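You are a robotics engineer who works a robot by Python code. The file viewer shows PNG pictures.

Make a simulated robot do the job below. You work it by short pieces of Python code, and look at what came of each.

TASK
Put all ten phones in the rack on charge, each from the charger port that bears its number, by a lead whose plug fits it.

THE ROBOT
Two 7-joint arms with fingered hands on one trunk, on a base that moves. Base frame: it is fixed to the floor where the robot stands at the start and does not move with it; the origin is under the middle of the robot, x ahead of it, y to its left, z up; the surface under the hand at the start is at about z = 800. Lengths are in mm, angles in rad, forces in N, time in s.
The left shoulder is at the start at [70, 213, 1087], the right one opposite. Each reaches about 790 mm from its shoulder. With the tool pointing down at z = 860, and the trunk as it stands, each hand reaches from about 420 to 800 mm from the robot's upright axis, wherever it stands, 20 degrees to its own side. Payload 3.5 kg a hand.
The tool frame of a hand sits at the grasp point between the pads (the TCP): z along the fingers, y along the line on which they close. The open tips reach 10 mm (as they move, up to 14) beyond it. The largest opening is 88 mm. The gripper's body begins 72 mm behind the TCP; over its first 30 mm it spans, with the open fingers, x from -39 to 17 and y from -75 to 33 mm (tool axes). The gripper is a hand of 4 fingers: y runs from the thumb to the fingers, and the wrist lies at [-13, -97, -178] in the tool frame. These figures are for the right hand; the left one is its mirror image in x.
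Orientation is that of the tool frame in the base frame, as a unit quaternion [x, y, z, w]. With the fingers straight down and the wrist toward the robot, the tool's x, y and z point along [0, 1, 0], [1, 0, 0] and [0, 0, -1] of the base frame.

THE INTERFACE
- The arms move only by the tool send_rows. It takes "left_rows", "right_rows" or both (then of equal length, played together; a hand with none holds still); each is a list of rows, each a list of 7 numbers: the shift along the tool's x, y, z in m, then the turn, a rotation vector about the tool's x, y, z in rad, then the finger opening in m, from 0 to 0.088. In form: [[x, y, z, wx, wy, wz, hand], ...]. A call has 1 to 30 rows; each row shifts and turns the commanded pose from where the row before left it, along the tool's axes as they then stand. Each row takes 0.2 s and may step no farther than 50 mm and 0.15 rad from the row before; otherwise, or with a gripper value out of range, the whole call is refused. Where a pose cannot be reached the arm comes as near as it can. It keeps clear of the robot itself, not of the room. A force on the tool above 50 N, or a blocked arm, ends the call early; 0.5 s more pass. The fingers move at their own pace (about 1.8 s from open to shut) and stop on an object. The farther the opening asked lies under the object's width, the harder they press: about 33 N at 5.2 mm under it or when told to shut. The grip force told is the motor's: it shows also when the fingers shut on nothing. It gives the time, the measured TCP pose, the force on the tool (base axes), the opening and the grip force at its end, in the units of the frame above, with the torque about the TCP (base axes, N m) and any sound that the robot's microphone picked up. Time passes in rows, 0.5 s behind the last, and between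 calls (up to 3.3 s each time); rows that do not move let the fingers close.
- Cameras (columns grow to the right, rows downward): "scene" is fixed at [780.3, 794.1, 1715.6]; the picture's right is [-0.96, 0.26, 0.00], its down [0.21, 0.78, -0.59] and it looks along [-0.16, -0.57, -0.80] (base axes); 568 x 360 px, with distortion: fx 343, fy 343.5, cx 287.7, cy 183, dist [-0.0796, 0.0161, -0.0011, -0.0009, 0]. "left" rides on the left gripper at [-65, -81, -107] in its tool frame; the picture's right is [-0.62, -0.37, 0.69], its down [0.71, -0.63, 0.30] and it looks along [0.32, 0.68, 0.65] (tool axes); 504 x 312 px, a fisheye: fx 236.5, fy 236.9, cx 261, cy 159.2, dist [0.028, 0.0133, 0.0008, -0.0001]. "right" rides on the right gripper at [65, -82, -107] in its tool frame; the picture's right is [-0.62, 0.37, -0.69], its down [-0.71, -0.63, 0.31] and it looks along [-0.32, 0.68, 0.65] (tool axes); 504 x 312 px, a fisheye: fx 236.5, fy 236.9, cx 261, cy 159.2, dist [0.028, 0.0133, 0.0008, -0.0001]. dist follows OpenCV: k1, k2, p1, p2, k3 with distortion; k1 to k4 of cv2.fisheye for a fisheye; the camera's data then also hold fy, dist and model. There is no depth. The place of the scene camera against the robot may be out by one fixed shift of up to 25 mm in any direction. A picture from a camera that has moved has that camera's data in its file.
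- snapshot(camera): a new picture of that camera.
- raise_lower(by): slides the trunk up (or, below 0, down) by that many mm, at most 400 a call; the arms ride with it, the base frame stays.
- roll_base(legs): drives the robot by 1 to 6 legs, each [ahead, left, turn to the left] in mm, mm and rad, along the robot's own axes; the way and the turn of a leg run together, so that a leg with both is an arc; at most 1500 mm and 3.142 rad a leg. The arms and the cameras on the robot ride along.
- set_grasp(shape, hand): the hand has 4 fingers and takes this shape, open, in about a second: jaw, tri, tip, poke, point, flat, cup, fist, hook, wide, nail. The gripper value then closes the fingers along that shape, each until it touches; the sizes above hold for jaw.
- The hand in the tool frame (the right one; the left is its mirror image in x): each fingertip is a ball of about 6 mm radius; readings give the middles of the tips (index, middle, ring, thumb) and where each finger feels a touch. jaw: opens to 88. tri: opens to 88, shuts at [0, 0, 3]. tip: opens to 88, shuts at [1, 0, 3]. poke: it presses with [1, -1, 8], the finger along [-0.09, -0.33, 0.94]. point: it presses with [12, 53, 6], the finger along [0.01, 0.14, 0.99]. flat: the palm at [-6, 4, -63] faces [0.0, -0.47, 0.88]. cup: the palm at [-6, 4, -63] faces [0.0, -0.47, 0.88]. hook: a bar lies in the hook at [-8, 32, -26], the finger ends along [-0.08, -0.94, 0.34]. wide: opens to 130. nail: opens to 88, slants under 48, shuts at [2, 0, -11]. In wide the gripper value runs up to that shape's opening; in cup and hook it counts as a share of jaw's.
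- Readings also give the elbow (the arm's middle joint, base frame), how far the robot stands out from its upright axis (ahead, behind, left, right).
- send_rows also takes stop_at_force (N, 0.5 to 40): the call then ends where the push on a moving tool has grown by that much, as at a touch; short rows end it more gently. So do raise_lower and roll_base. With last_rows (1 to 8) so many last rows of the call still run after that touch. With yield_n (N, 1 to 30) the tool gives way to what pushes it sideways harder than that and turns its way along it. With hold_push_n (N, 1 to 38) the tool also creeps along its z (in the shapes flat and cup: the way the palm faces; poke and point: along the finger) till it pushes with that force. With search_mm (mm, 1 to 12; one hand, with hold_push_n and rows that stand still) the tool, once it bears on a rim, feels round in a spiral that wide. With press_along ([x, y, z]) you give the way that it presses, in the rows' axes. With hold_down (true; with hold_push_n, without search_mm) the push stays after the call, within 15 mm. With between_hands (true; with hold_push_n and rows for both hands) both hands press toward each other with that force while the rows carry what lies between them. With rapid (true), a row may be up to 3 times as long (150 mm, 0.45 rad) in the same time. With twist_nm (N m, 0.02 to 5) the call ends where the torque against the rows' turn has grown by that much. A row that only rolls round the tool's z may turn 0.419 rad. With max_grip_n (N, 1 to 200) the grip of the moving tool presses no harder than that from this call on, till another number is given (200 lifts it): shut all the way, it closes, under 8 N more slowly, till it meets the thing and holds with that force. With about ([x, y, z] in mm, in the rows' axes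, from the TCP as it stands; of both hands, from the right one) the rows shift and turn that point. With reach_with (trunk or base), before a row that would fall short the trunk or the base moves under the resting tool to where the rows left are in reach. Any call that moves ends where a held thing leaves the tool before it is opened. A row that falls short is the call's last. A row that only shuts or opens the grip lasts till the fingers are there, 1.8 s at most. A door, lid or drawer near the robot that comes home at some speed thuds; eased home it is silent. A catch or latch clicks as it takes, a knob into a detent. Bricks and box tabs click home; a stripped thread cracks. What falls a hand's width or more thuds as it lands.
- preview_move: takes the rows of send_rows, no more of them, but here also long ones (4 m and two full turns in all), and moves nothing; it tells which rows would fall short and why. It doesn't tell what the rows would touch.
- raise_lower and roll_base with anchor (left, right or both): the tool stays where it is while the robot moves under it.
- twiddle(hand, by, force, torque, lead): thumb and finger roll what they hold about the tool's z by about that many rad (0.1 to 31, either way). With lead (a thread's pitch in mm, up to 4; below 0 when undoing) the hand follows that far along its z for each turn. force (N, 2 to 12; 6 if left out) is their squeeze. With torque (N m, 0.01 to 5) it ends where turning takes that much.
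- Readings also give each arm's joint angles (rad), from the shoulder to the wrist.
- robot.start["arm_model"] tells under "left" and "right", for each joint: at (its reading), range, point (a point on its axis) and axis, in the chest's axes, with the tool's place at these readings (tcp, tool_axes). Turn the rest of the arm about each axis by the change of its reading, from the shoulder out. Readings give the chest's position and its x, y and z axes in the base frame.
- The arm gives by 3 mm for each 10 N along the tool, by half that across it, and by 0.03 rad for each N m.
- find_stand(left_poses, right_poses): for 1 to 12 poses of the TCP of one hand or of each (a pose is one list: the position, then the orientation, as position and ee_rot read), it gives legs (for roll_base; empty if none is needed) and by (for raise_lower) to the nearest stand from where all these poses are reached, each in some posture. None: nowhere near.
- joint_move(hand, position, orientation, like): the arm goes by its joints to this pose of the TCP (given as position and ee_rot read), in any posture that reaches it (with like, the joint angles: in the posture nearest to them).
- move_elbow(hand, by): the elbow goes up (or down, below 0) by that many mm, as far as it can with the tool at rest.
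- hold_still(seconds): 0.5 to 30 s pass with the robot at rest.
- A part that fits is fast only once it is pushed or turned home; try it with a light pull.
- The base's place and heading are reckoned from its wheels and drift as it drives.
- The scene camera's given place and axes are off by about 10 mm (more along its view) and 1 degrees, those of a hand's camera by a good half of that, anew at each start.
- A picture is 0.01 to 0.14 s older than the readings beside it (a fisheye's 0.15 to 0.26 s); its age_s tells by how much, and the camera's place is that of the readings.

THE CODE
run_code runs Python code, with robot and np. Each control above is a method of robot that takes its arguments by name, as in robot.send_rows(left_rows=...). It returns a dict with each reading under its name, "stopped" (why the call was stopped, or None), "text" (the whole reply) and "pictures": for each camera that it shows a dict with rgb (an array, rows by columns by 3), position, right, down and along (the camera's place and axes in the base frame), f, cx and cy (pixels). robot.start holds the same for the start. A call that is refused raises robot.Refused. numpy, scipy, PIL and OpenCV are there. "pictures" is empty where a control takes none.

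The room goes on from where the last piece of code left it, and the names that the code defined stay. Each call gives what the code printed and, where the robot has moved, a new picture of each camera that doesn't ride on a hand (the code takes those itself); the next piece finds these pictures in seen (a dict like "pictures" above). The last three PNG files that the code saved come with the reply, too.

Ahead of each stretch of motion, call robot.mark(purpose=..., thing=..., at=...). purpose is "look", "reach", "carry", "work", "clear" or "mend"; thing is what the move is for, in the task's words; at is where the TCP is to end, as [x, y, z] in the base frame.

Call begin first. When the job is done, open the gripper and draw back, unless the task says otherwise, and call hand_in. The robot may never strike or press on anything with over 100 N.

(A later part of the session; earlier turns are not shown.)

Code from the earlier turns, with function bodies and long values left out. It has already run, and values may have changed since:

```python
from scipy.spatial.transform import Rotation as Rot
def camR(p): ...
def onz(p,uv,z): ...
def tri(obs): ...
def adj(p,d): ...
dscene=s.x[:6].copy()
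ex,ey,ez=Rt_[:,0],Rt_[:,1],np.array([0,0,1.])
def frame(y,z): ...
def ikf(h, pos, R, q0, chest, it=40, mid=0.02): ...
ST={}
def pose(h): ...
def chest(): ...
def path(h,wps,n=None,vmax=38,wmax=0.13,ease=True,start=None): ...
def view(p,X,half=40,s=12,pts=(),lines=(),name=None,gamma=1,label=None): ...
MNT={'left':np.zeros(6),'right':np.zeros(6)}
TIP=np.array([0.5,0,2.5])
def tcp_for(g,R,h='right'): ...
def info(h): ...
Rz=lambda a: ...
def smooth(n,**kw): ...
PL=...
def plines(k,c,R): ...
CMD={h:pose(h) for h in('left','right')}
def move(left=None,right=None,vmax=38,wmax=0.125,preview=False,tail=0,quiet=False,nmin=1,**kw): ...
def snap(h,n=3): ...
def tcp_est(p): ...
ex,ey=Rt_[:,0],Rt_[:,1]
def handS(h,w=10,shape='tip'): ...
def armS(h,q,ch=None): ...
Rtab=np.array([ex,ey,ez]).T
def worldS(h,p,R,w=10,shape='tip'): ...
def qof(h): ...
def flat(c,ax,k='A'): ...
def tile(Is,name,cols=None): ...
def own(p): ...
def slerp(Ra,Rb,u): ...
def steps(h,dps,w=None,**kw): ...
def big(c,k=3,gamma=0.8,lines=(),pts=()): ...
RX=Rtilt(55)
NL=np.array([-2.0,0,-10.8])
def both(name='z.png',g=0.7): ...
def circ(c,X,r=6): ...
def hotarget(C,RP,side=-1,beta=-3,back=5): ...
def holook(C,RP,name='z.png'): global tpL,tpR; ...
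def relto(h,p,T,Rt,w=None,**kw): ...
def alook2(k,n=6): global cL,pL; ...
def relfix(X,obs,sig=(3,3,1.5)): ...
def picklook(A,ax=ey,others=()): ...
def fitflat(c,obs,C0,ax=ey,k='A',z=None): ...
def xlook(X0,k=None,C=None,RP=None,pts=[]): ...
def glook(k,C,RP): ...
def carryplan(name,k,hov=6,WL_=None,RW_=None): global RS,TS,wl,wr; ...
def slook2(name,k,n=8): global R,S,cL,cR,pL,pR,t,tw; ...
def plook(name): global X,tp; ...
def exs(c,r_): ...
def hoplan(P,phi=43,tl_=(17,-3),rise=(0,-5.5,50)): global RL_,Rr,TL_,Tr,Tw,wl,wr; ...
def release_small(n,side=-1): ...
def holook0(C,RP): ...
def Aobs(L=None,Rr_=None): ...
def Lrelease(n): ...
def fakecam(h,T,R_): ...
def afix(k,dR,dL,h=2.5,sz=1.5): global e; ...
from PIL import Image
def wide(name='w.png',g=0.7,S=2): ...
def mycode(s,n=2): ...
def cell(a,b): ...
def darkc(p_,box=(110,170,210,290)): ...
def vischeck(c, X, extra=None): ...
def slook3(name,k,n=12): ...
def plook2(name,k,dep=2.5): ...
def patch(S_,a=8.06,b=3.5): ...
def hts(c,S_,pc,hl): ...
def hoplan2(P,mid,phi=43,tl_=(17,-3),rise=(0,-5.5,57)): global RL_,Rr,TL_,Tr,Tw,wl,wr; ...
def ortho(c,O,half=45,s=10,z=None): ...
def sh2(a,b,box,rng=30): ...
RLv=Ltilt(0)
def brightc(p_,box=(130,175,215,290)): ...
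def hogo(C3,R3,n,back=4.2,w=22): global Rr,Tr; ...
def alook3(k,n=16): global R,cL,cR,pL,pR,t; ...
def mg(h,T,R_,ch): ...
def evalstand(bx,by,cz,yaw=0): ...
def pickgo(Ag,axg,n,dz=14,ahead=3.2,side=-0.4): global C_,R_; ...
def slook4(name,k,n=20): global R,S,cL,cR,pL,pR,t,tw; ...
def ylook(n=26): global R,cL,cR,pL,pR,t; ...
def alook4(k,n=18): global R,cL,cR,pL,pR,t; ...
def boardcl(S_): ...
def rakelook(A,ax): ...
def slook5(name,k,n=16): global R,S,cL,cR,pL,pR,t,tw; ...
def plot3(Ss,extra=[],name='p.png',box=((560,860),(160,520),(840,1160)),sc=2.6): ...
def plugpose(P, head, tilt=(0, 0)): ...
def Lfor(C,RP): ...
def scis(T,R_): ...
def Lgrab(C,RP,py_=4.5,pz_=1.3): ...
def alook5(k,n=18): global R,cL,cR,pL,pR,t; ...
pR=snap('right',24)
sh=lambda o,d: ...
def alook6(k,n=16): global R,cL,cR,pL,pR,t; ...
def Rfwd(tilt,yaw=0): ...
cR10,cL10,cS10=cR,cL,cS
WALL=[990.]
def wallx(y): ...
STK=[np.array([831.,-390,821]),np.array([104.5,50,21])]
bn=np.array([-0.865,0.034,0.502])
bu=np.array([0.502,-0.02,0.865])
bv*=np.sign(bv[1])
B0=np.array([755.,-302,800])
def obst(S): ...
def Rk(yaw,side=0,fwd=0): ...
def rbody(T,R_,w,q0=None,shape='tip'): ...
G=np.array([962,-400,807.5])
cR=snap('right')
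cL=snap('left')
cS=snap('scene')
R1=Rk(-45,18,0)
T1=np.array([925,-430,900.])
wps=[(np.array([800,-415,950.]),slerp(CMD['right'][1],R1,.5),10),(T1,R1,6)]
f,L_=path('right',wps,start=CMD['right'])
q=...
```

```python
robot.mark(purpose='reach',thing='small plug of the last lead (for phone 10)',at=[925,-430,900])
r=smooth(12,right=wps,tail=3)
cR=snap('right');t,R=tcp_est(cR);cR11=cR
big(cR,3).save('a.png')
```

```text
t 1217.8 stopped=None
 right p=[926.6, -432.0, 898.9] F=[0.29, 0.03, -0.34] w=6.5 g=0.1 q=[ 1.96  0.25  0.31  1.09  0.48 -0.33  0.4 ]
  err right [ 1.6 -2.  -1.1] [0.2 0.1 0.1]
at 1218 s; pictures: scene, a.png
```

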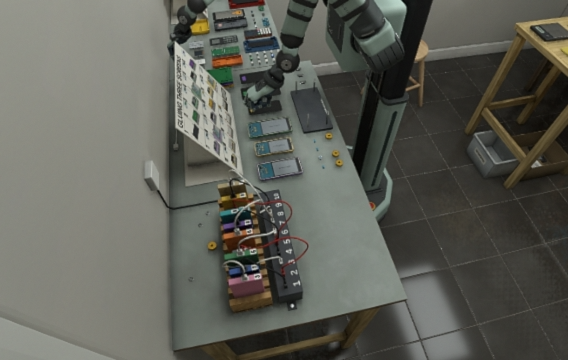

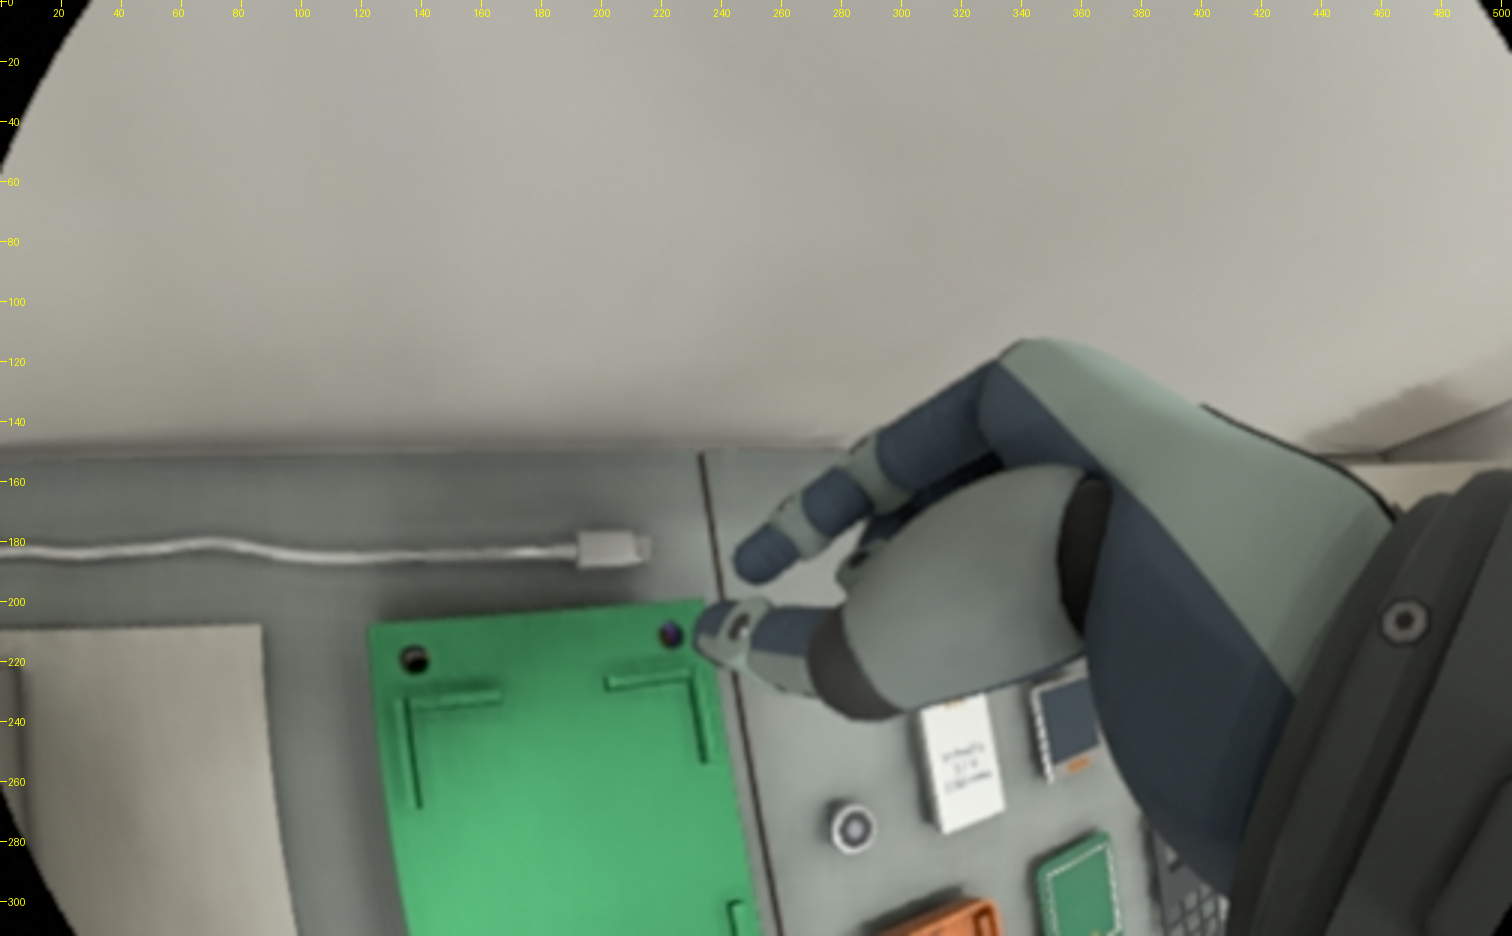

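```python
cR=snap('right',6);t,R=tcp_est(cR);cR11=cR
tile([view(cR,(204,183),half=24,s=16),view(cR,(225,175),half=40,s=9.6)],'a.png') if False else None
I1=view(cR,(204,183),half=24,s=18);I2=view(cR,(215,170),half=48,s=9)
o=Image.new('RGB',(I1.width+I2.width,I1.height));o.paste(I1,(0,0));o.paste(I2,(I1.width,0));o.save('a.png')
for nm,uv,z in [('body back',(192.3,182.5),804),('body front',(211.5,182),805),('tip',(216.5,182),803),('cord',(170,183.3),802),('cord',(140,185),802),('cord',(110,185),802),('cord',(70,180.5),802),('cord',(30,184),802),('cord',(2,183),802),
  ('table back',(233,150),800),('table back',(150,150.3),800),('table back',(60,152),800),('wallfoot',(150,146),800),('seam',(234,152),800),('seam',(259,308),800),('stack c1',(122.5,207.5),841),('stack c2',(234,199.3),841),('stack e',(137,310),841),('stack e',(253,310),841),('foot',(86.5,208),802),('btn',(284,275.5),803),('white1',(305,237),803),('white2',(329,231),803),('white3',(334,270),803),('white4',(313,277),803),('blue',(343,229),803),('blue2',(349,260),803)]:
    print(nm,onz(cR,uv,z).round(1))
print(PL['C'])
```

```text
body back [ 964.7 -416.1  804. ]
body front [ 962.9 -435.7  805. ]
tip [ 962.7 -441.6  803. ]
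cord [ 966.6 -394.   802. ]
cord [ 967.8 -364.5  802. ]
cord [ 970.5 -335.4  802. ]
cord [ 978.  -295.8  802. ]
cord [ 977.8 -253.6  802. ]
cord [ 980.9 -221.7  802. ]
table back [ 997.3 -468.   800. ]
table back [1002.7 -377.4  800. ]
table back [1007.6 -284.2  800. ]
wallfoot [1007.3 -377.7  800. ]
seam [ 994.9 -468.7  800. ]
seam [ 822.5 -459.7  800. ]
stack c1 [ 943.3 -349.2  841. ]
stack c2 [ 938.4 -442.2  841. ]
stack e [ 864.5 -346.   841. ]
stack e [ 839.5 -437.6  841. ]
foot [ 951.1 -311.   802. ]
btn [ 849.  -495.9  803. ]
white1 [ 883.9 -534.8  803. ]
white2 [ 881.3 -573.9  803. ]
white3 [ 830.5 -568.3  803. ]
white4 [ 833.8 -533.8  803. ]
blue [ 877.3 -599.4  803. ]
blue2 [ 833.7 -598.2  803. ]
{'b': (5.8, 9.2, 3.2), 'm': (4.15, 6.7, 1.25)}
at 1218 s; pictures: a.png
```

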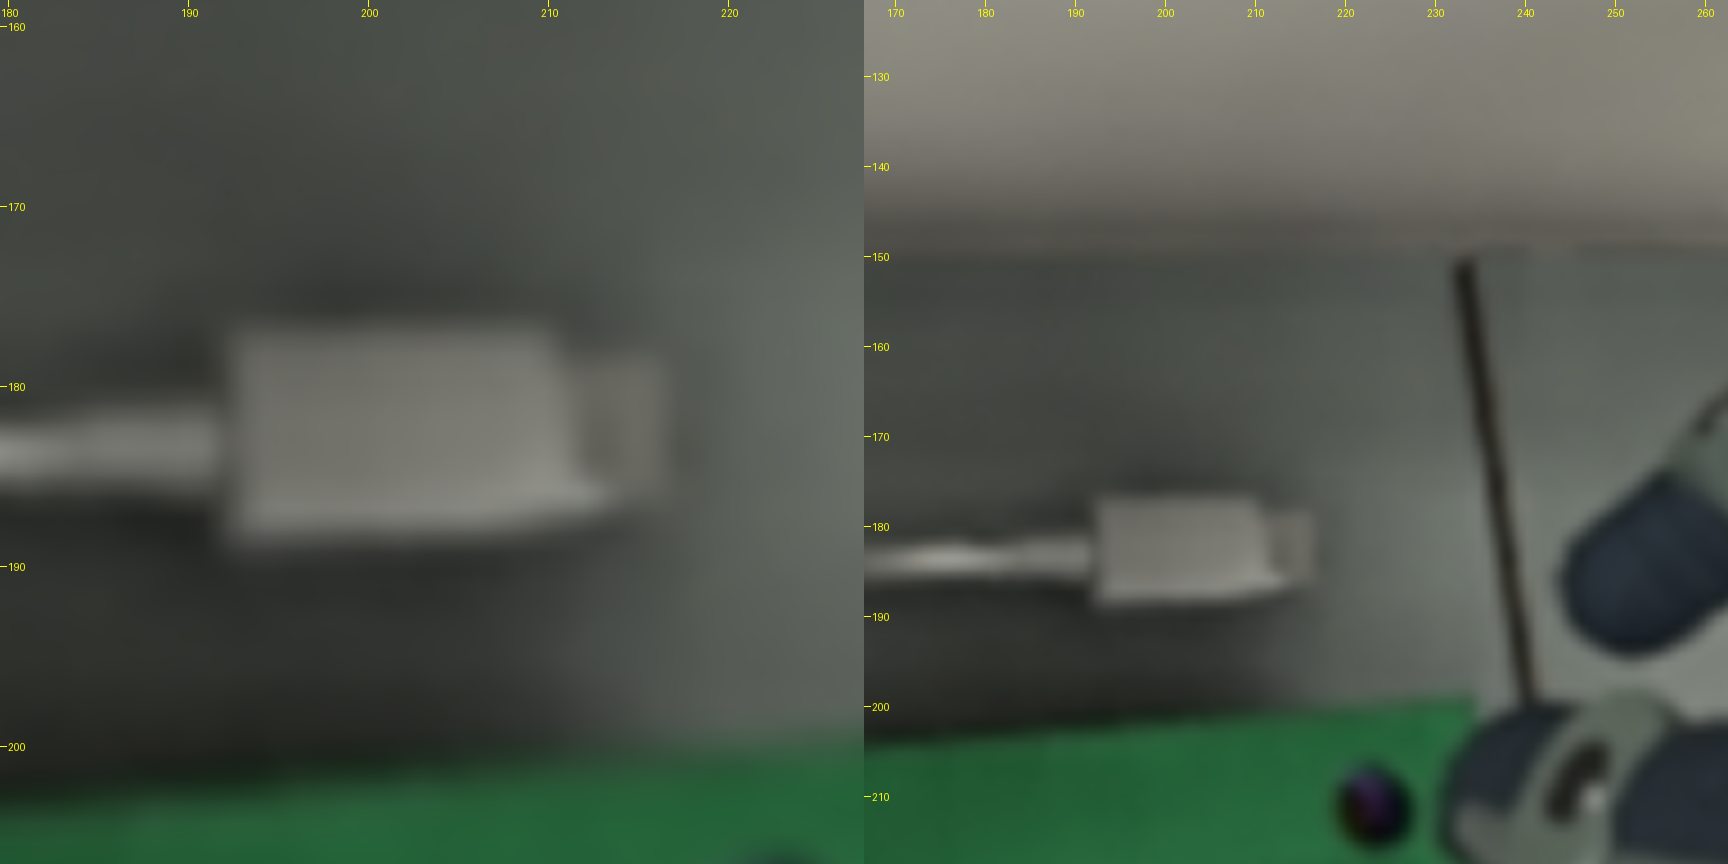

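```python
print(tri([(cR11,(122.5,207.5)),(cR10,(245.5,108.5))]))
print(RX.round(2),RLv.round(2),ex,ey,ez)
print(handS('right',16,'nail').round(0)[:60])
```

```text
(array([ 944.14, -349.02,  832.83]), [array([0.8, 0.2]), array([-0.2, -0.3])])
[[ 0.02  1.    0.03]
 [ 0.57 -0.04  0.82]
 [ 0.82 -0.   -0.57]] [[ 0.04  1.   -0.  ]
 [ 1.   -0.04 -0.  ]
 [-0.    0.   -1.  ]] [ 1.   -0.04 -0.  ] [0.04 1.   0.  ] [0. 0. 1.]
[[   7.   27.  -58.    8.]
 [   7.   28.  -51.    7.]
 [   7.   28.  -44.    7.]
 [   7.   29.  -37.    7.]
 [   7.   29.  -30.    7.]
 [   7.   29.  -30.    7.]
 [   6.   26.  -21.    7.]
 [   4.   24.  -12.    6.]
 [   4.   24.  -12.    6.]
 [   2.   19.   -4.    6.]
 [   1.   14.    3.    6.]
 [  -8.   25.  -58.    7.]
 [  -8.   22.  -51.    7.]
 [  -8.   19.  -44.    7.]
 [  -8.   16.  -37.    7.]
 [  -8.   13.  -30.    6.]
 [  -8.   13.  -30.    6.]
 [  -8.    6.  -35.    6.]
 [  -8.   -2.  -40.    6.]
 [  -8.   -2.  -40.    6.]
 [  -8.   -3.  -52.    6.]
 [ -22.   25.  -58.    7.]
 [ -22.   22.  -51.    7.]
 [ -22.   19.  -44.    7.]
 [ -22.   16.  -37.    7.]
 [ -22.   13.  -30.    6.]
 [ -22.   13.  -30.    6.]
 [ -22.    6.  -35.    6.]
 [ -22.   -2.  -40.    6.]
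 [ -22.   -2.  -40.    6.]
 [ -22.   -3.  -52.    6.]
 [   0.  -14.    3.    6.]
 [   0.  -18.   -6.    6.]
 [   1.  -23.  -14.    7.]
 [   1.  -23.  -14.    7.]
 [   1.  -26.  -22.    8.]
 [   2.  -28.  -30.    8.]
 [   2.  -31.  -38.    9.]
 [   2.  -31.  -38.   11.]
 [   2.  -32.  -46.   12.]
 [   2.  -32.  -54.   12.]
 [   2.  -33.  -62.   12.]
 [   3.  -34.  -69.   13.]
 [   3.  -34.  -77.   14.]
 [   3.  -35.  -85.   14.]
 [ -25.   20.  -68.   14.]
 [ -25.   10.  -74.   14.]
 [ -25.    0.  -79.   14.]
 [ -25.   -9.  -84.   14.]
 [ -25.  -19.  -90.   14.]
 [ -25.  -29.  -96.   14.]
 [ -25.  -38. -101.   15.]
 [ -25.  -48. -106.   15.]
 [ -25.  -58. -112.   15.]
 [ -11.   20.  -68.   14.]
 [ -11.   10.  -74.   14.]
 [ -11.    0.  -79.   14.]
 [ -11.   -9.  -84.   14.]
 [ -11.  -19.  -90.   14.]
 [ -11.  -29.  -96.   14.]]
at 1218 s; pictures: none, as the robot has not moved
```

```python
print(onz(cR11,(234,199.3),833),onz(cR11,(122.5,207.5),833),onz(cR11,(137,310),833),onz(cR11,(253,310),833))
print(Rtab)
WALL[0]=1002.0
c1=np.array([944.3,-349.0]);c2=np.array([939.3,-445.5]);mid=(c1+c2)/2
cc=np.r_[mid-ex[:2]*104.5,817]
STK[0]=cc;STK[1]=np.array([105.5,49.5,17.5]);print(cc)
Cc,axc=fitflat(cR11,[((5.8,-9.2,3.2),(192.3,176.6)),((-5.8,-9.2,3.2),(192.5,187.8)),((5.8,9.2,3.2),(210.3,176.5)),((-5.8,9.2,3.2),(211.3,186.3)),((4.15,15.9,1.25),(216,178.4)),((-4.15,15.9,1.25),(216.8,186))][::1] if False else [((-5.8,-9.2,3.2),(192.3,176.6)),((5.8,-9.2,3.2),(192.5,187.8)),((-5.8,9.2,3.2),(210.3,176.5)),((5.8,9.2,3.2),(211.3,186.3)),((-4.15,15.9,1.25),(216,178.4)),((4.15,15.9,1.25),(216.8,186))],np.array([963.8,-426,803.]),-ey,'C')
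print(Cc,axc)
G0=Cc-axc*19;G0[2]=807.3
res=[]
q0=qof('right')
for yaw in(-15,-25,-30,-35,-40,-45,-55):
  for side in(0,8,15,22,30):
    for fwd in(-5,0,5,10,15):
        R_=Rk(yaw,side,fwd);T=tcp_for(G0,R_);S,q,e_,m_=rbody(T,R_,4,q0);o=obst(S)
        res.append((min(o['wall']-2,o['stack'],o['board']-15),yaw,side,fwd,o,m_,e_,round(16*R_[2,1],1)))
res.sort(key=lambda a:-a[0])
for a in res[:25]: print(a)
print()
for a in [a for a in res if a[1]>=-30][:12]: print(a)
```

```text
[ 939.2  -445.36  833.  ] [ 944.31 -348.43  833.  ] [ 862.27 -345.12  833.  ] [ 836.22 -440.56  833.  ]
[[ 1.    0.04  0.  ]
 [-0.04  1.    0.  ]
 [-0.    0.    1.  ]]
[ 837.38 -393.18  817.  ]
C [ 963.9 -425.2  803. ] yaw -2.8 res [ 0.  -0.3  0.5  0.  -0.2 -0.4 -0.3  1.   0.  -0.3 -0.1 -0.1]
[ 963.89 -425.19  803.  ] [-0.09 -1.    0.  ]
(2.8, -55, 15, 0, {'wall': 8.5, 'stack': 2.8, 'board': 31.8, 'table': -0.8}, np.float64(0.16), np.float64(0.9), np.float64(-3.4))
(1.6, -55, 22, 0, {'wall': 8.5, 'stack': 1.6, 'board': 54.5, 'table': -1.5}, np.float64(0.16), np.float64(0.9), np.float64(-4.9))
(1.3, -45, 22, 0, {'wall': 5.6, 'stack': 1.3, 'board': 57.9, 'table': -1.2}, np.float64(0.39), np.float64(0.0), np.float64(-4.2))
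(1.2000000000000002, -55, 15, -5, {'wall': 3.2, 'stack': 6.3, 'board': 34.8, 'table': -1.2}, np.float64(0.03), np.float64(18.9), np.float64(-4.2))
(1.2000000000000002, -55, 22, -5, {'wall': 3.2, 'stack': 5.1, 'board': 56.1, 'table': -1.9}, np.float64(0.43), np.float64(15.5), np.float64(-5.7))
(1.2000000000000002, -55, 30, -5, {'wall': 3.2, 'stack': 3.0, 'board': 82.3, 'table': -2.6}, np.float64(0.46), np.float64(17.2), np.float64(-7.2))
(1.2, -45, 15, 0, {'wall': 5.6, 'stack': 1.2, 'board': 32.7, 'table': -0.6}, np.float64(0.35), np.float64(0.0), np.float64(-2.9))
(0.2, -45, 30, 0, {'wall': 5.6, 'stack': 0.2, 'board': 86.1, 'table': -1.8}, np.float64(0.36), np.float64(0.0), np.float64(-5.7))
(-0.0, -40, 22, 0, {'wall': 4.4, 'stack': -0.0, 'board': 67.0, 'table': -0.9}, np.float64(0.5), np.float64(0.0), np.float64(-3.9))
(0.0, -40, 30, 0, {'wall': 4.4, 'stack': 0.0, 'board': 81.1, 'table': -1.5}, np.float64(0.46), np.float64(0.0), np.float64(-5.1))
(-0.1, -40, 8, 0, {'wall': 4.4, 'stack': -0.1, 'board': 17.0, 'table': 0.1}, np.float64(0.4), np.float64(0.0), np.float64(-1.4))
(-0.1, -40, 15, 0, {'wall': 4.4, 'stack': -0.1, 'board': 42.1, 'table': -0.4}, np.float64(0.48), np.float64(0.0), np.float64(-2.7))
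(-0.7, -55, 15, 5, {'wall': 12.0, 'stack': -0.7, 'board': 17.1, 'table': -0.4}, np.float64(0.35), np.float64(0.0), np.float64(-2.6))
(-0.7, -55, 30, 0, {'wall': 8.5, 'stack': -0.7, 'board': 80.3, 'table': -2.3}, np.float64(0.16), np.float64(2.6), np.float64(-6.6))
(-0.8, -45, 15, 5, {'wall': 9.1, 'stack': -0.8, 'board': 34.9, 'table': -0.0}, np.float64(0.48), np.float64(0.0), np.float64(-2.0))
(-0.8, -45, 22, 5, {'wall': 9.1, 'stack': -0.8, 'board': 59.2, 'table': -0.7}, np.float64(0.56), np.float64(0.0), np.float64(-3.3))
(-1.2, -35, 8, 0, {'wall': 3.4, 'stack': -1.2, 'board': 27.0, 'table': 0.2}, np.float64(0.44), np.float64(0.0), np.float64(-1.3))
(-1.2, -35, 15, 0, {'wall': 3.4, 'stack': -1.2, 'board': 51.8, 'table': -0.3}, np.float64(0.51), np.float64(0.0), np.float64(-2.4))
(-1.2, -35, 22, 0, {'wall': 3.4, 'stack': -1.2, 'board': 67.3, 'table': -0.7}, np.float64(0.57), np.float64(0.0), np.float64(-3.4))
(-1.2, -35, 30, 0, {'wall': 3.4, 'stack': -1.2, 'board': 76.8, 'table': -1.2}, np.float64(0.52), np.float64(0.0), np.float64(-4.6))
(-1.6, -45, 8, -5, {'wall': 0.4, 'stack': 3.4, 'board': 22.3, 'table': -0.5}, np.float64(0.21), np.float64(5.0), np.float64(-2.6))
(-1.6, -45, 15, -5, {'wall': 0.4, 'stack': 3.5, 'board': 45.0, 'table': -1.1}, np.float64(0.18), np.float64(4.2), np.float64(-3.9))
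(-1.6, -45, 22, -5, {'wall': 0.4, 'stack': 3.7, 'board': 67.6, 'table': -1.6}, np.float64(0.22), np.float64(5.2), np.float64(-5.2))
(-1.6, -45, 30, -5, {'wall': 0.4, 'stack': 3.7, 'board': 93.4, 'table': -2.2}, np.float64(0.29), np.float64(9.2), np.float64(-6.5))
(-1.6, -55, 22, 5, {'wall': 12.0, 'stack': -1.6, 'board': 42.0, 'table': -1.1}, np.float64(0.42), np.float64(0.0), np.float64(-4.2))

(-2.3, -30, 8, 0, {'wall': 2.6, 'stack': -2.3, 'board': 37.1, 'table': 0.3}, np.float64(0.47), np.float64(0.0), np.float64(-1.1))
(-2.3, -30, 15, 0, {'wall': 2.6, 'stack': -2.3, 'board': 58.1, 'table': -0.1}, np.float64(0.55), np.float64(0.0), np.float64(-2.1))
(-2.3, -30, 22, 0, {'wall': 2.6, 'stack': -2.3, 'board': 62.8, 'table': -0.5}, np.float64(0.61), np.float64(0.0), np.float64(-3.0))
(-2.3, -30, 30, 0, {'wall': 2.6, 'stack': -2.3, 'board': 73.7, 'table': -0.9}, np.float64(0.55), np.float64(0.0), np.float64(-4.0))
(-3.2, -25, 0, 0, {'wall': 2.0, 'stack': -3.2, 'board': 19.6, 'table': 0.8}, np.float64(0.41), np.float64(0.0), np.float64(0.0))
(-3.2, -25, 8, 0, {'wall': 2.0, 'stack': -3.2, 'board': 47.3, 'table': 0.4}, np.float64(0.5), np.float64(0.0), np.float64(-0.9))
(-3.2, -25, 15, 0, {'wall': 2.0, 'stack': -3.2, 'board': 53.3, 'table': 0.1}, np.float64(0.57), np.float64(0.0), np.float64(-1.8))
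(-3.2, -25, 22, 0, {'wall': 2.0, 'stack': -3.2, 'board': 59.6, 'table': -0.3}, np.float64(0.64), np.float64(0.0), np.float64(-2.5))
(-3.2, -25, 30, 0, {'wall': 2.0, 'stack': -3.2, 'board': 71.9, 'table': -0.6}, np.float64(0.57), np.float64(0.0), np.float64(-3.4))
(-4.3, -30, 8, 5, {'wall': 6.2, 'stack': -4.3, 'board': 40.1, 'table': 0.7}, np.float64(0.5), np.float64(0.0), np.float64(0.1))
(-4.3, -30, 15, 5, {'wall': 6.2, 'stack': -4.3, 'board': 51.7, 'table': 0.5}, np.float64(0.57), np.float64(0.0), np.float64(-0.9))
(-4.3, -30, 22, 5, {'wall': 6.2, 'stack': -4.3, 'board': 56.5, 'table': 0.1}, np.float64(0.65), np.float64(0.0), np.float64(-1.9))
at 1218 s; pictures: none, as the robot has not moved
```

```python
RT=Rk(-45,15,0)
G0=Cc-axc*24.5;G0[2]=808.5
T0=tcp_for(G0,RT);print(G0,T0)
t,R=tcp_est(cR11);off=CMD['right'][0]-t;print('cmd-est',off)
wr=[(T0+[-8,-4,58],RT,5)+(),(T0+[0,0,27],RT,5)]
wr=[(w[0]+off*0.7,w[1],w[2]) for w in wr]
f,L_=path('right',[(w[0]-off*0.7,w[1],w[2]) for w in wr],start=(t,R))
q=qof('right')
for u in np.linspace(0,1,7):
    p,R_,w=f(u);S,q,e_,m_=rbody(p,R_,w,q);print(round(u,2),p.round(),obst(S),e_,m_)
move(right=wr,preview=True)
```

```text
[ 966.04 -400.78  808.5 ] [ 965.65 -401.75  810.82]
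cmd-est [-2.04  2.21  0.62]
0.0 [ 927. -432.  899.] {'wall': 42.6, 'stack': 54.3, 'board': 37.9, 'table': 88.8} 0.0 0.64
0.17 [ 935. -425.  891.] {'wall': 34.6, 'stack': 46.0, 'board': 33.7, 'table': 80.5} 0.0 0.6
0.33 [ 944. -418.  883.] {'wall': 26.5, 'stack': 38.6, 'board': 33.7, 'table': 72.3} 0.0 0.56
0.5 [ 952. -411.  874.] {'wall': 18.5, 'stack': 32.8, 'board': 37.9, 'table': 64.0} 0.0 0.52
0.67 [ 959. -405.  864.] {'wall': 12.0, 'stack': 24.3, 'board': 42.6, 'table': 54.1} 0.0 0.48
0.83 [ 962. -403.  851.] {'wall': 8.7, 'stack': 14.5, 'board': 37.3, 'table': 40.8} 0.0 0.47
1.0 [ 966. -402.  838.] {'wall': 5.3, 'stack': 11.1, 'board': 31.5, 'table': 27.6} 0.0 0.44
4 every row is in reach
right fingertips at the last pose, as now bent (base frame): [[974.0, -407.0, 832.0], [958.0, -414.0, 875.0], [946.0, -423.0, 880.0], [959.0, -394.0, 837.0]]
at 1218 s; pictures: scene
```

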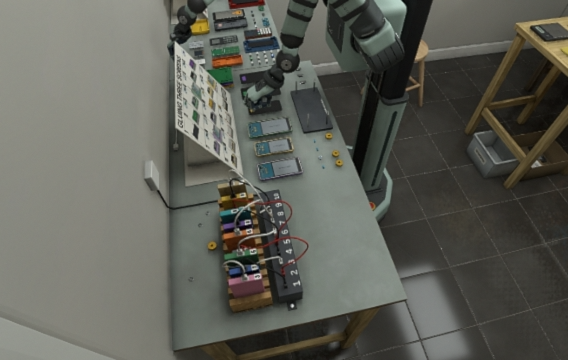

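```python
robot.mark(purpose='reach',thing='small plug of the last lead (for phone 10)',at=T0.round().tolist())
r=smooth(8,right=wr,tail=3,stop_at_force=3);info('right');print(r.get('heard'))
pR=snap('right',8);cR=own(pR);t,R=tcp_est(pR);cR12=cR
def trenchlook(C,ax):
    ls=plines('C',*flat(C,ax));tp=[t+R@np.array(ST['right_fingertips'][i]) for i in(0,3)];print('tips',[p.round(1) for p in tp])
    e=[([[944.3,-349,833],[939.3,-445.5,833]],(255,0,0)),([[944.3,-349,800],[939.3,-445.5,800]],(255,128,0)),([[1003.9,-350,800],[997.3,-468,800]],(0,128,255))]
    view(cR,t+[0,-10,-5],60,10,gamma=0.7,lines=ls+e+[circ(cR,p) for p in tp]+[circ(cR,p-[0,0,tp[0][2]-807]) for p in tp]).save('z.png');big(cR,3,gamma=0.7).save('a.png')
trenchlook(Cc,axc)
```

```text
t 1222.5 stopped=None
 right p=[966.8, -402.1, 838.5] F=[0.07, -0.04, -0.2] w=4.9 g=0.0 q=[ 1.62  0.05  0.24  0.58  0.48 -0.5   0.44]
  err right [ 2.6 -1.9  0.2] [ 0.1 -0.1 -0.2]
  tips [[1.4, 8.6, 4.4], [0.1, -10.4, 3.9]] mid [ 966.8 -399.9  834.8] touch None
None
Traceback (most recent call last):
  File "code717", line 3, in <module>
    pR=snap('right',8);cR=own(pR);t,R=tcp_est(pR);cR12=cR
                          ~~~^^^^
  File "code218", line 16, in own
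    t,R=tcp_est(p);c=vcam(p['hand'],t,R);c['rgb']=p['rgb'];return c
                     ~~~~^^^^^^^^^^^^^^^
  File "code137", line 42, in vcam
    q=dict(camtool(LASTP[h]));q['position']=p+R@q['position']
           ~~~~~~~^^^^^^^^^^
  File "code105", line 8, in camtool
    h=p['hand'];q=dict(p);q['position']=NOM[h][0].copy();q['right'],q['down'],q['along']=NOM[h][1].T;return cam(q)
                                                                                                            ~~~^^^
TypeError: 'numpy.ndarray' object is not callable
at 1223 s; pictures: scene
```

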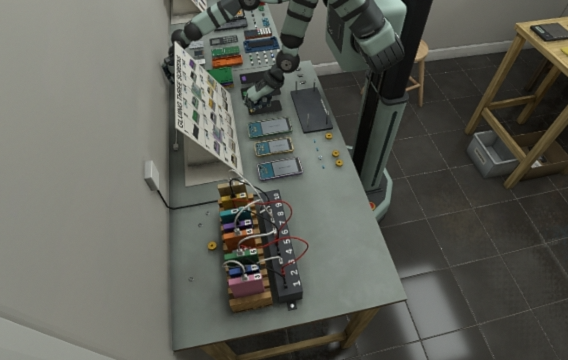

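```python
def cam(p,m=None,sd=None,e=None):
    if 'hand' not in p: return adj(p,dscene)
    m=MNT[p['hand']] if m is None else m
    C=camR(p);q=dict(p)
    pos=p['position']+C.T@m[:3]; Ct=C.T@Rot.from_rotvec(m[3:]).as_matrix()
    if e is not None: pos=pos+e[:3];Ct=Rot.from_rotvec(e[3:]).as_matrix()@Ct
    if sd is not None:
        Rz=Rot.from_rotvec([0,0,sd[2]]).as_matrix();c0=np.array([700,400,0.]);pos=Rz@(pos-c0)+c0+np.array([sd[0],sd[1],0]);Ct=Rz@Ct
    q['position']=pos;q['right'],q['down'],q['along']=Ct.T;return q
import linecache,re,types
defs=set()
for k,v in linecache.cache.items():
    if k.startswith('code') and len(v)>2:
        for l in v[2]:
            m=re.match(r'def (\w+)',l)
            if m: defs.add(m.group(1))
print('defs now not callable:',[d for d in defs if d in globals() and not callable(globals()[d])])
print(MNT)
cR11=own(cR11) if 'tcp' in cR11 else cR11
pR=snap('right',8);cR=own(pR);t,R=tcp_est(pR);cR12=cR
def trenchlook(C,ax):
    ls=plines('C',*flat(C,ax));tp=[t+R@np.array(ST['right_fingertips'][i]) for i in(0,3)];print('tips',[p.round(1) for p in tp])
    e=[(SE1,(255,0,0)),(SE1*[1,1,0]+[0,0,800],(255,128,0)),(TB1,(0,128,255))]
    view(cR,t+[0,-10,-5],60,10,gamma=0.7,lines=ls+e+[circ(cR,p) for p in tp]+[circ(cR,p-[0,0,tp[0][2]-807]) for p in tp]).save('z.png');big(cR,3,gamma=0.7).save('a.png')
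SE1=np.linspace(onz(cR11,(122.5,207.5),833),onz(cR11,(234,199.3),833),12);TB1=np.linspace(onz(cR11,(100,151),800),onz(cR11,(233,150),800),12);print(SE1[[0,-1]],TB1[[0,-1]])
oC11=[((-5.8,-9.2,3.2),(192.3,176.6)),((5.8,-9.2,3.2),(192.5,187.8)),((-5.8,9.2,3.2),(210.3,176.5)),((5.8,9.2,3.2),(211.3,186.3)),((-4.15,15.9,1.25),(216,178.4)),((4.15,15.9,1.25),(216.8,186))]
Cc,axc=fitflat(cR11,oC11,np.array([963.8,-426,803.]),-ey,'C')
trenchlook(Cc,axc)
```

```text
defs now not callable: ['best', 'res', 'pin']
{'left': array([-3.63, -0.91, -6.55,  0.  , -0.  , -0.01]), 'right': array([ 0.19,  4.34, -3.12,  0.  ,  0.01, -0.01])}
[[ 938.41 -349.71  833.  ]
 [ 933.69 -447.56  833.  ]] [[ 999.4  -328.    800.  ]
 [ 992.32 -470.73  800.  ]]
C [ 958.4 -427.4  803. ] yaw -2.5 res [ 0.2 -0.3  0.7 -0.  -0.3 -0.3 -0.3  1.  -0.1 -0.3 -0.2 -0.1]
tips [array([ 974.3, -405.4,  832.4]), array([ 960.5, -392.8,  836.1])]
at 1223 s; pictures: z.png, a.png
```

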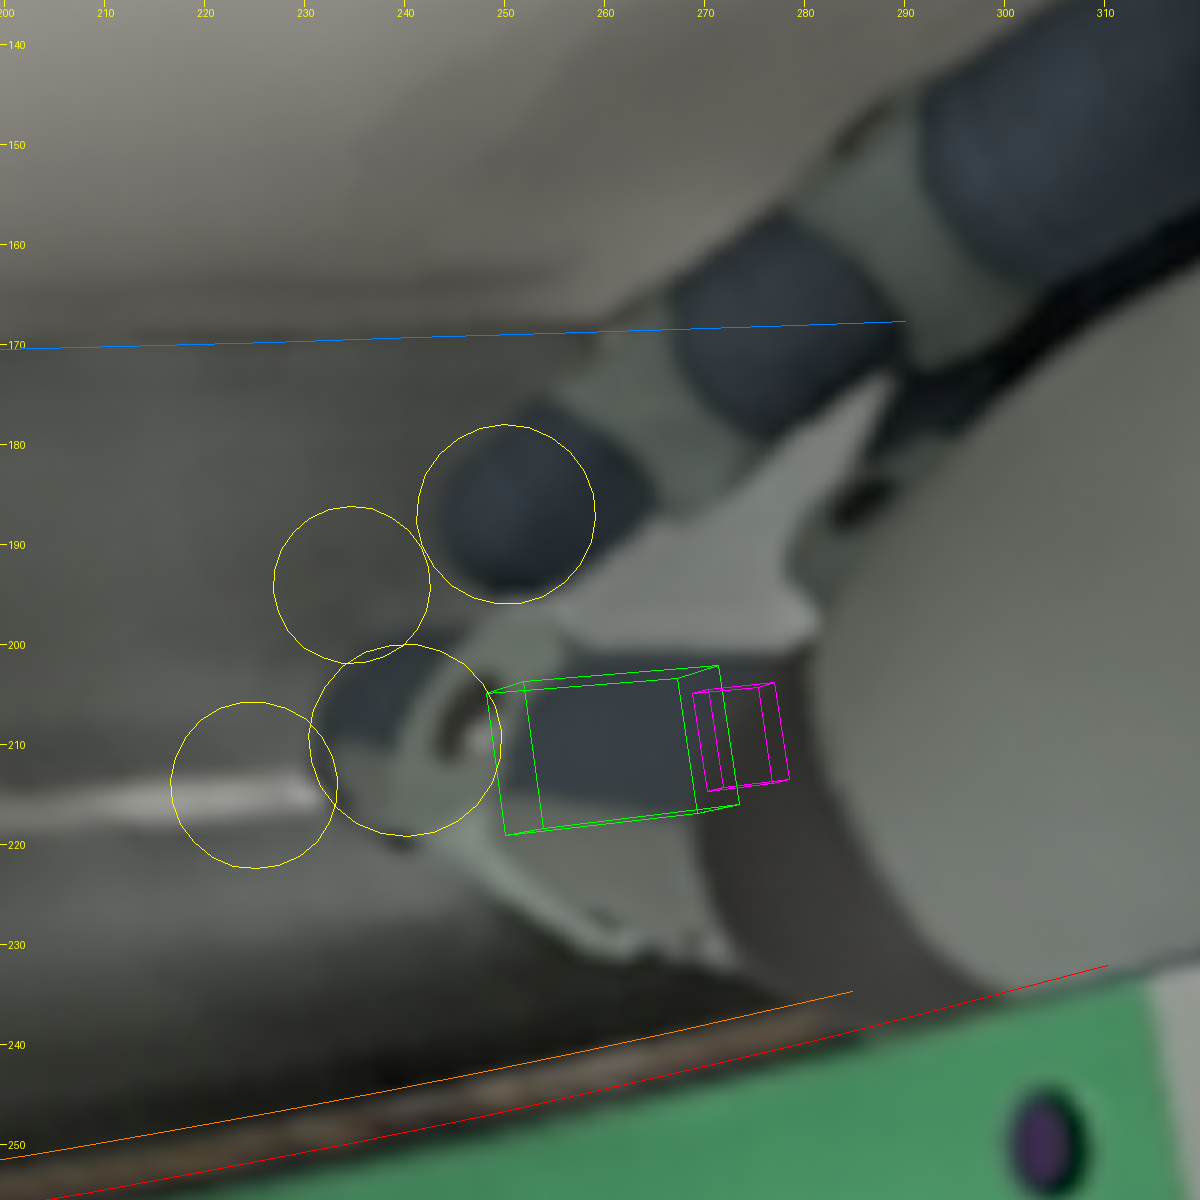

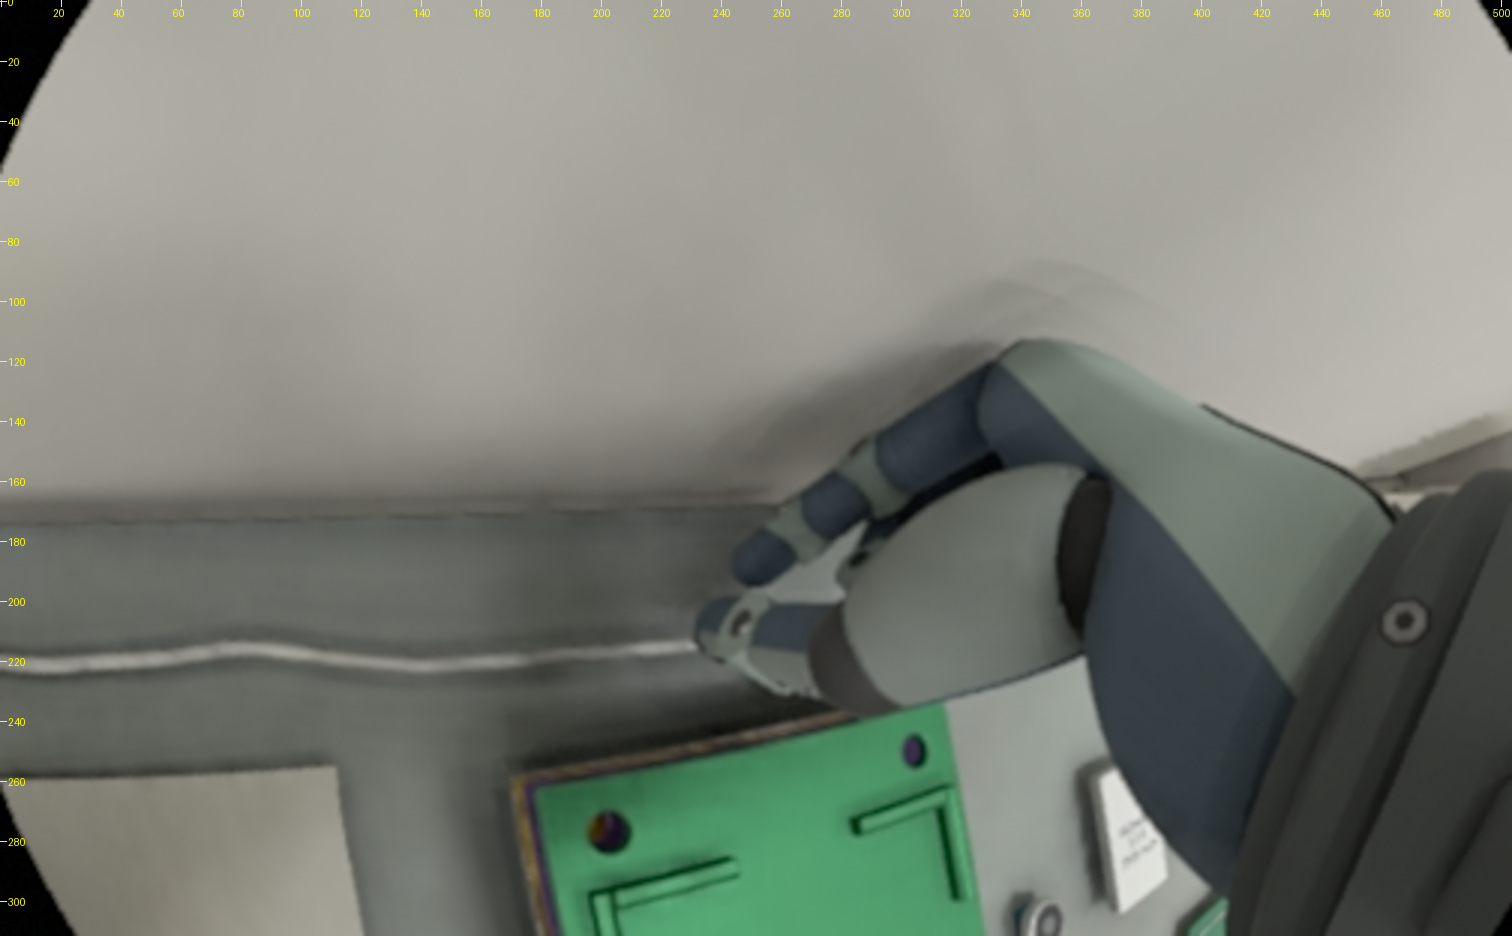

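```python
print('c1',tri([(cR11,(122.5,207.5)),(cR12,(177.3,262.3))]));print('c2',tri([(cR11,(234,199.3)),(cR12,(314,234))]))
print('hole',tri([(cR11,(223.3,211)),(cR12,(304,250.2))]),tri([(cR11,(137.5,219.5)),(cR12,(202.5,276.3))]))
print('foot',tri([(cR11,(86.5,208)),(cR12,(111.5,254.5))]))
for u in[(228,215),(215,215.8),(190,217.5),(140,221),(85,215.5)]: print('cord',onz(cR12,u,802.3).round(1))
for u in[(250,167.6),(200,169),(100,171.5)]: print('back',onz(cR12,u,800).round(1))
for u in[(250,164),(200,165.5)]: print('band',onz(cR12,u,800).round(1))
for u,z in[((169.5,258.3),815),((280,236.5),815)]: print('low plate',onz(cR12,u,z).round(1))
print(ST['right_fingertips'],t,CMD['right'][0])
```

```text
c1 (array([ 937.74, -349.41,  834.87]), [array([-0.5,  0.6]), array([ 0.6, -0.9])])
c2 (array([ 932.72, -444.49,  840.14]), [array([-0.1,  0.3]), array([ 0.1, -0.3])])
hole (array([ 924.05, -432.87,  839.3 ]), [array([-0.2,  0.4]), array([ 0.2, -0.5])]) (array([ 927.08, -360.77,  837.51]), [array([-0.1,  0.2]), array([ 0.2, -0.3])])
foot (array([ 945.42, -311.51,  797.44]), [array([-0.3,  0.2]), array([ 0.4, -0.3])])
cord [ 959.8 -398.6  802.3]
cord [ 960.8 -388.2  802.3]
cord [ 962.5 -369.2  802.3]
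cord [ 964.7 -334.   802.3]
cord [ 972.  -297.5  802.3]
back [ 995.7 -427.6  800. ]
back [ 997.8 -383.6  800. ]
back [1001.1 -309.5  800. ]
band [ 998.9 -428.3  800. ]
band [1000.6 -384.   800. ]
low plate [ 938.3 -347.8  815. ]
low plate [ 935.1 -432.   815. ]
[[1.4, 8.6, 4.4], [-7.1, -2.9, -39.2], [-20.3, -5.7, -46.2], [0.1, -10.4, 3.9]] [ 967.42 -401.32  837.93] [ 964.22 -400.21  838.26]
at 1223 s; pictures: none, as the robot has not moved
```

```python
WALL[0]=999.0;STK[0]=np.r_[np.array([935.2,-397])-ex[:2]*104.5,819.5];STK[1]=np.array([104.5,49,19.5])
SE1=np.linspace([937.7,-349.4,837],[932.7,-444.5,839],12);TB1=np.linspace([1001.1,-309.5,800],[993.3,-470,800],12)
tp=np.array([t+R@np.array(ST['right_fingertips'][i]) for i in(0,3)]);m0=tp.mean(0)
G1=np.array([960.6,-401.8,809.4]);d=G1-m0;print(d)
p0,R0=CMD['right'];R2=Rot.from_rotvec(ey*np.radians(1.5)).as_matrix()@R0
S_,q_,e_,m_=rbody(t+d,Rot.from_rotvec(ey*np.radians(1.5)).as_matrix()@R,3);print(obst(S_),e_,m_)
wr=[(p0+[d[0]*.8,d[1]*.6,-7],slerp(R0,R2,.4),2),(p0+[d[0],d[1],-15],R2,2),(p0+d,R2,2)]
r=move(right=wr,nmin=7,tail=3,stop_at_force=2,max_grip_n=5);info('right');print(r.get('heard'))
pR=snap('right',8);cR=own(pR);t,R=tcp_est(pR);cR13=cR;trenchlook(Cc,axc)
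```

```text
[ -6.81  -2.69 -24.82]
{'wall': 6.1, 'stack': 4.9, 'board': 30.4, 'table': 2.9} 0.0 0.41
t 1224.7 stopped=None
 right p=[959.8, -404.1, 813.3] F=[-0.1, 0.09, -0.13] w=4.4 g=4.8 q=[ 1.55  0.05  0.22  0.52  0.46 -0.52  0.44]
  err right [ 2.4 -1.2 -0.1] [ 0.1 -0.1  0. ]
  tips [[2.0, 3.5, 1.7], [-0.1, -5.0, 0.6]] mid [ 960.  -402.6  812.5] touch None
None
tips [array([ 963.9, -404.6,  811.5]), array([ 956.6, -400.2,  813.9])]
at 1225 s; pictures: scene, z.png, a.png
```

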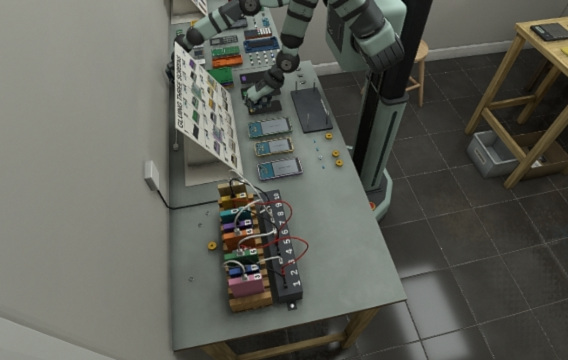

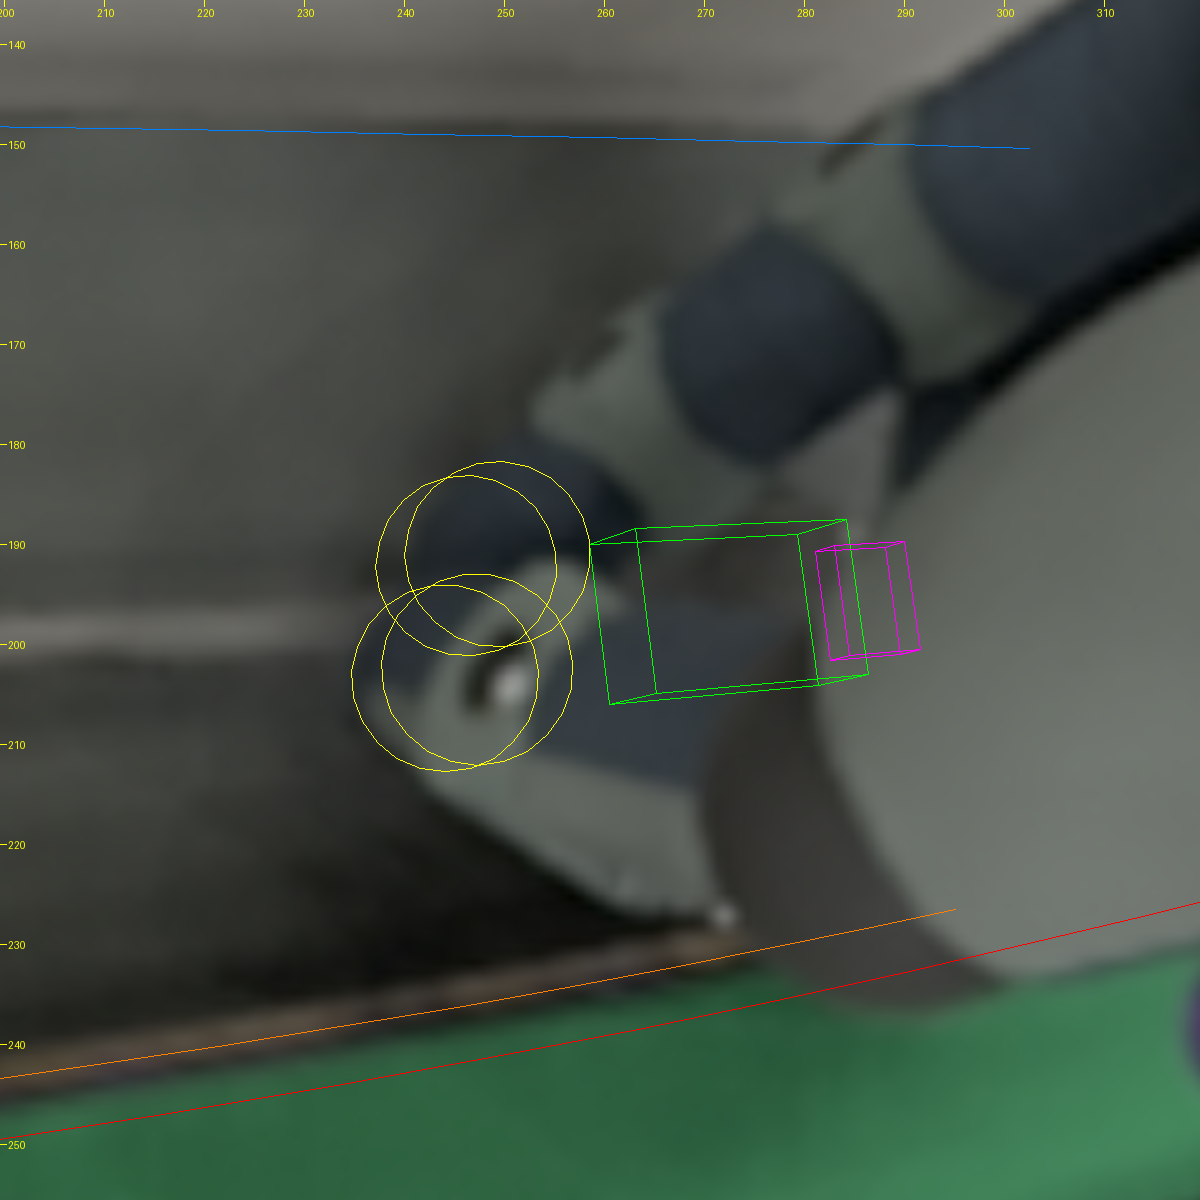

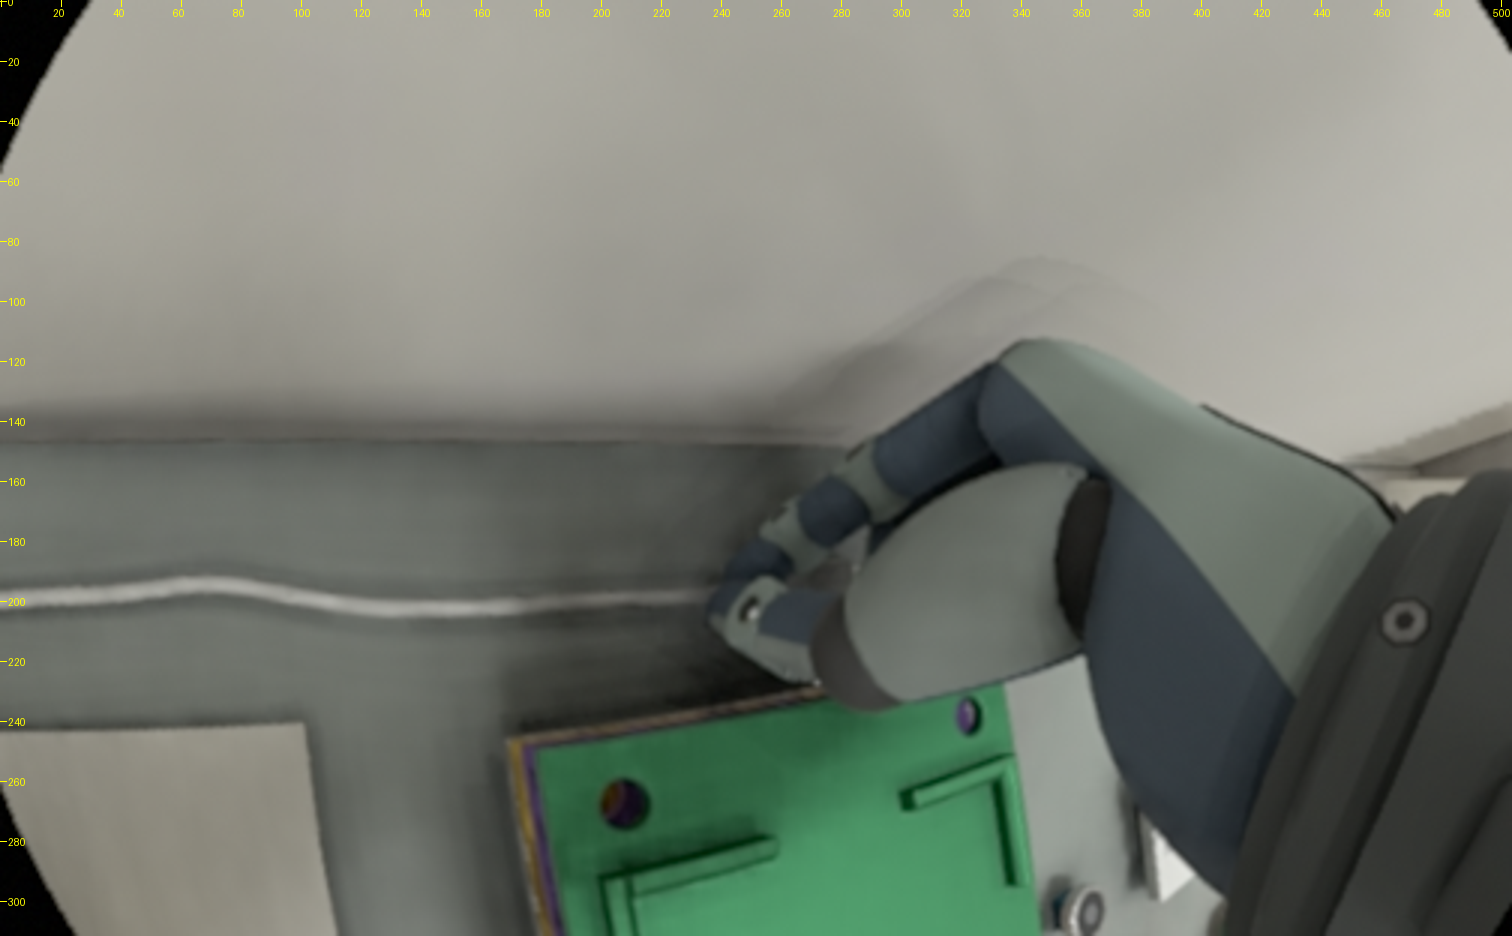

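```python
ds=np.array([3,5,8,10,10,10,9,6,4,2.]);rows=[[0,0,-2],[0,-0.5,-1.3]]+[[-0.05*d,-d,0] for d in ds]
robot.mark(purpose='work',thing='slide the last lead out of the gap by its small plug',at=(t+np.sum(rows,0)).round().tolist())
r=steps('right',rows+[[0,0,0]]*3,2,stop_at_force=3);print(r.get('heard'))
pR=snap('right',8);cR=own(pR);t,R=tcp_est(pR);cR14=cR;Cn=Cc+[-3,-58,0];trenchlook(Cn,axc)
```

```text
t 1228.8 stopped=None
 right p=[956.0, -472.4, 809.7] F=[-0.04, 0.61, 1.2] w=2.5 g=2.6 q=[ 1.51  0.16  0.19  0.45  0.36 -0.56  0.39]
   touch [[-0.6, 3.0, 5.6], None, None, None]
  tips [[0.7, 4.2, 3.0], [0.5, -5.0, 1.2]] mid [ 956.1 -471.2  807.9] touch [[-0.6, 3.0, 5.6], None, None, None]
None
tips [array([ 959.7, -473.7,  806.3]), array([ 953.3, -467.7,  809.8])]
at 1229 s; pictures: scene, z.png, a.png
```

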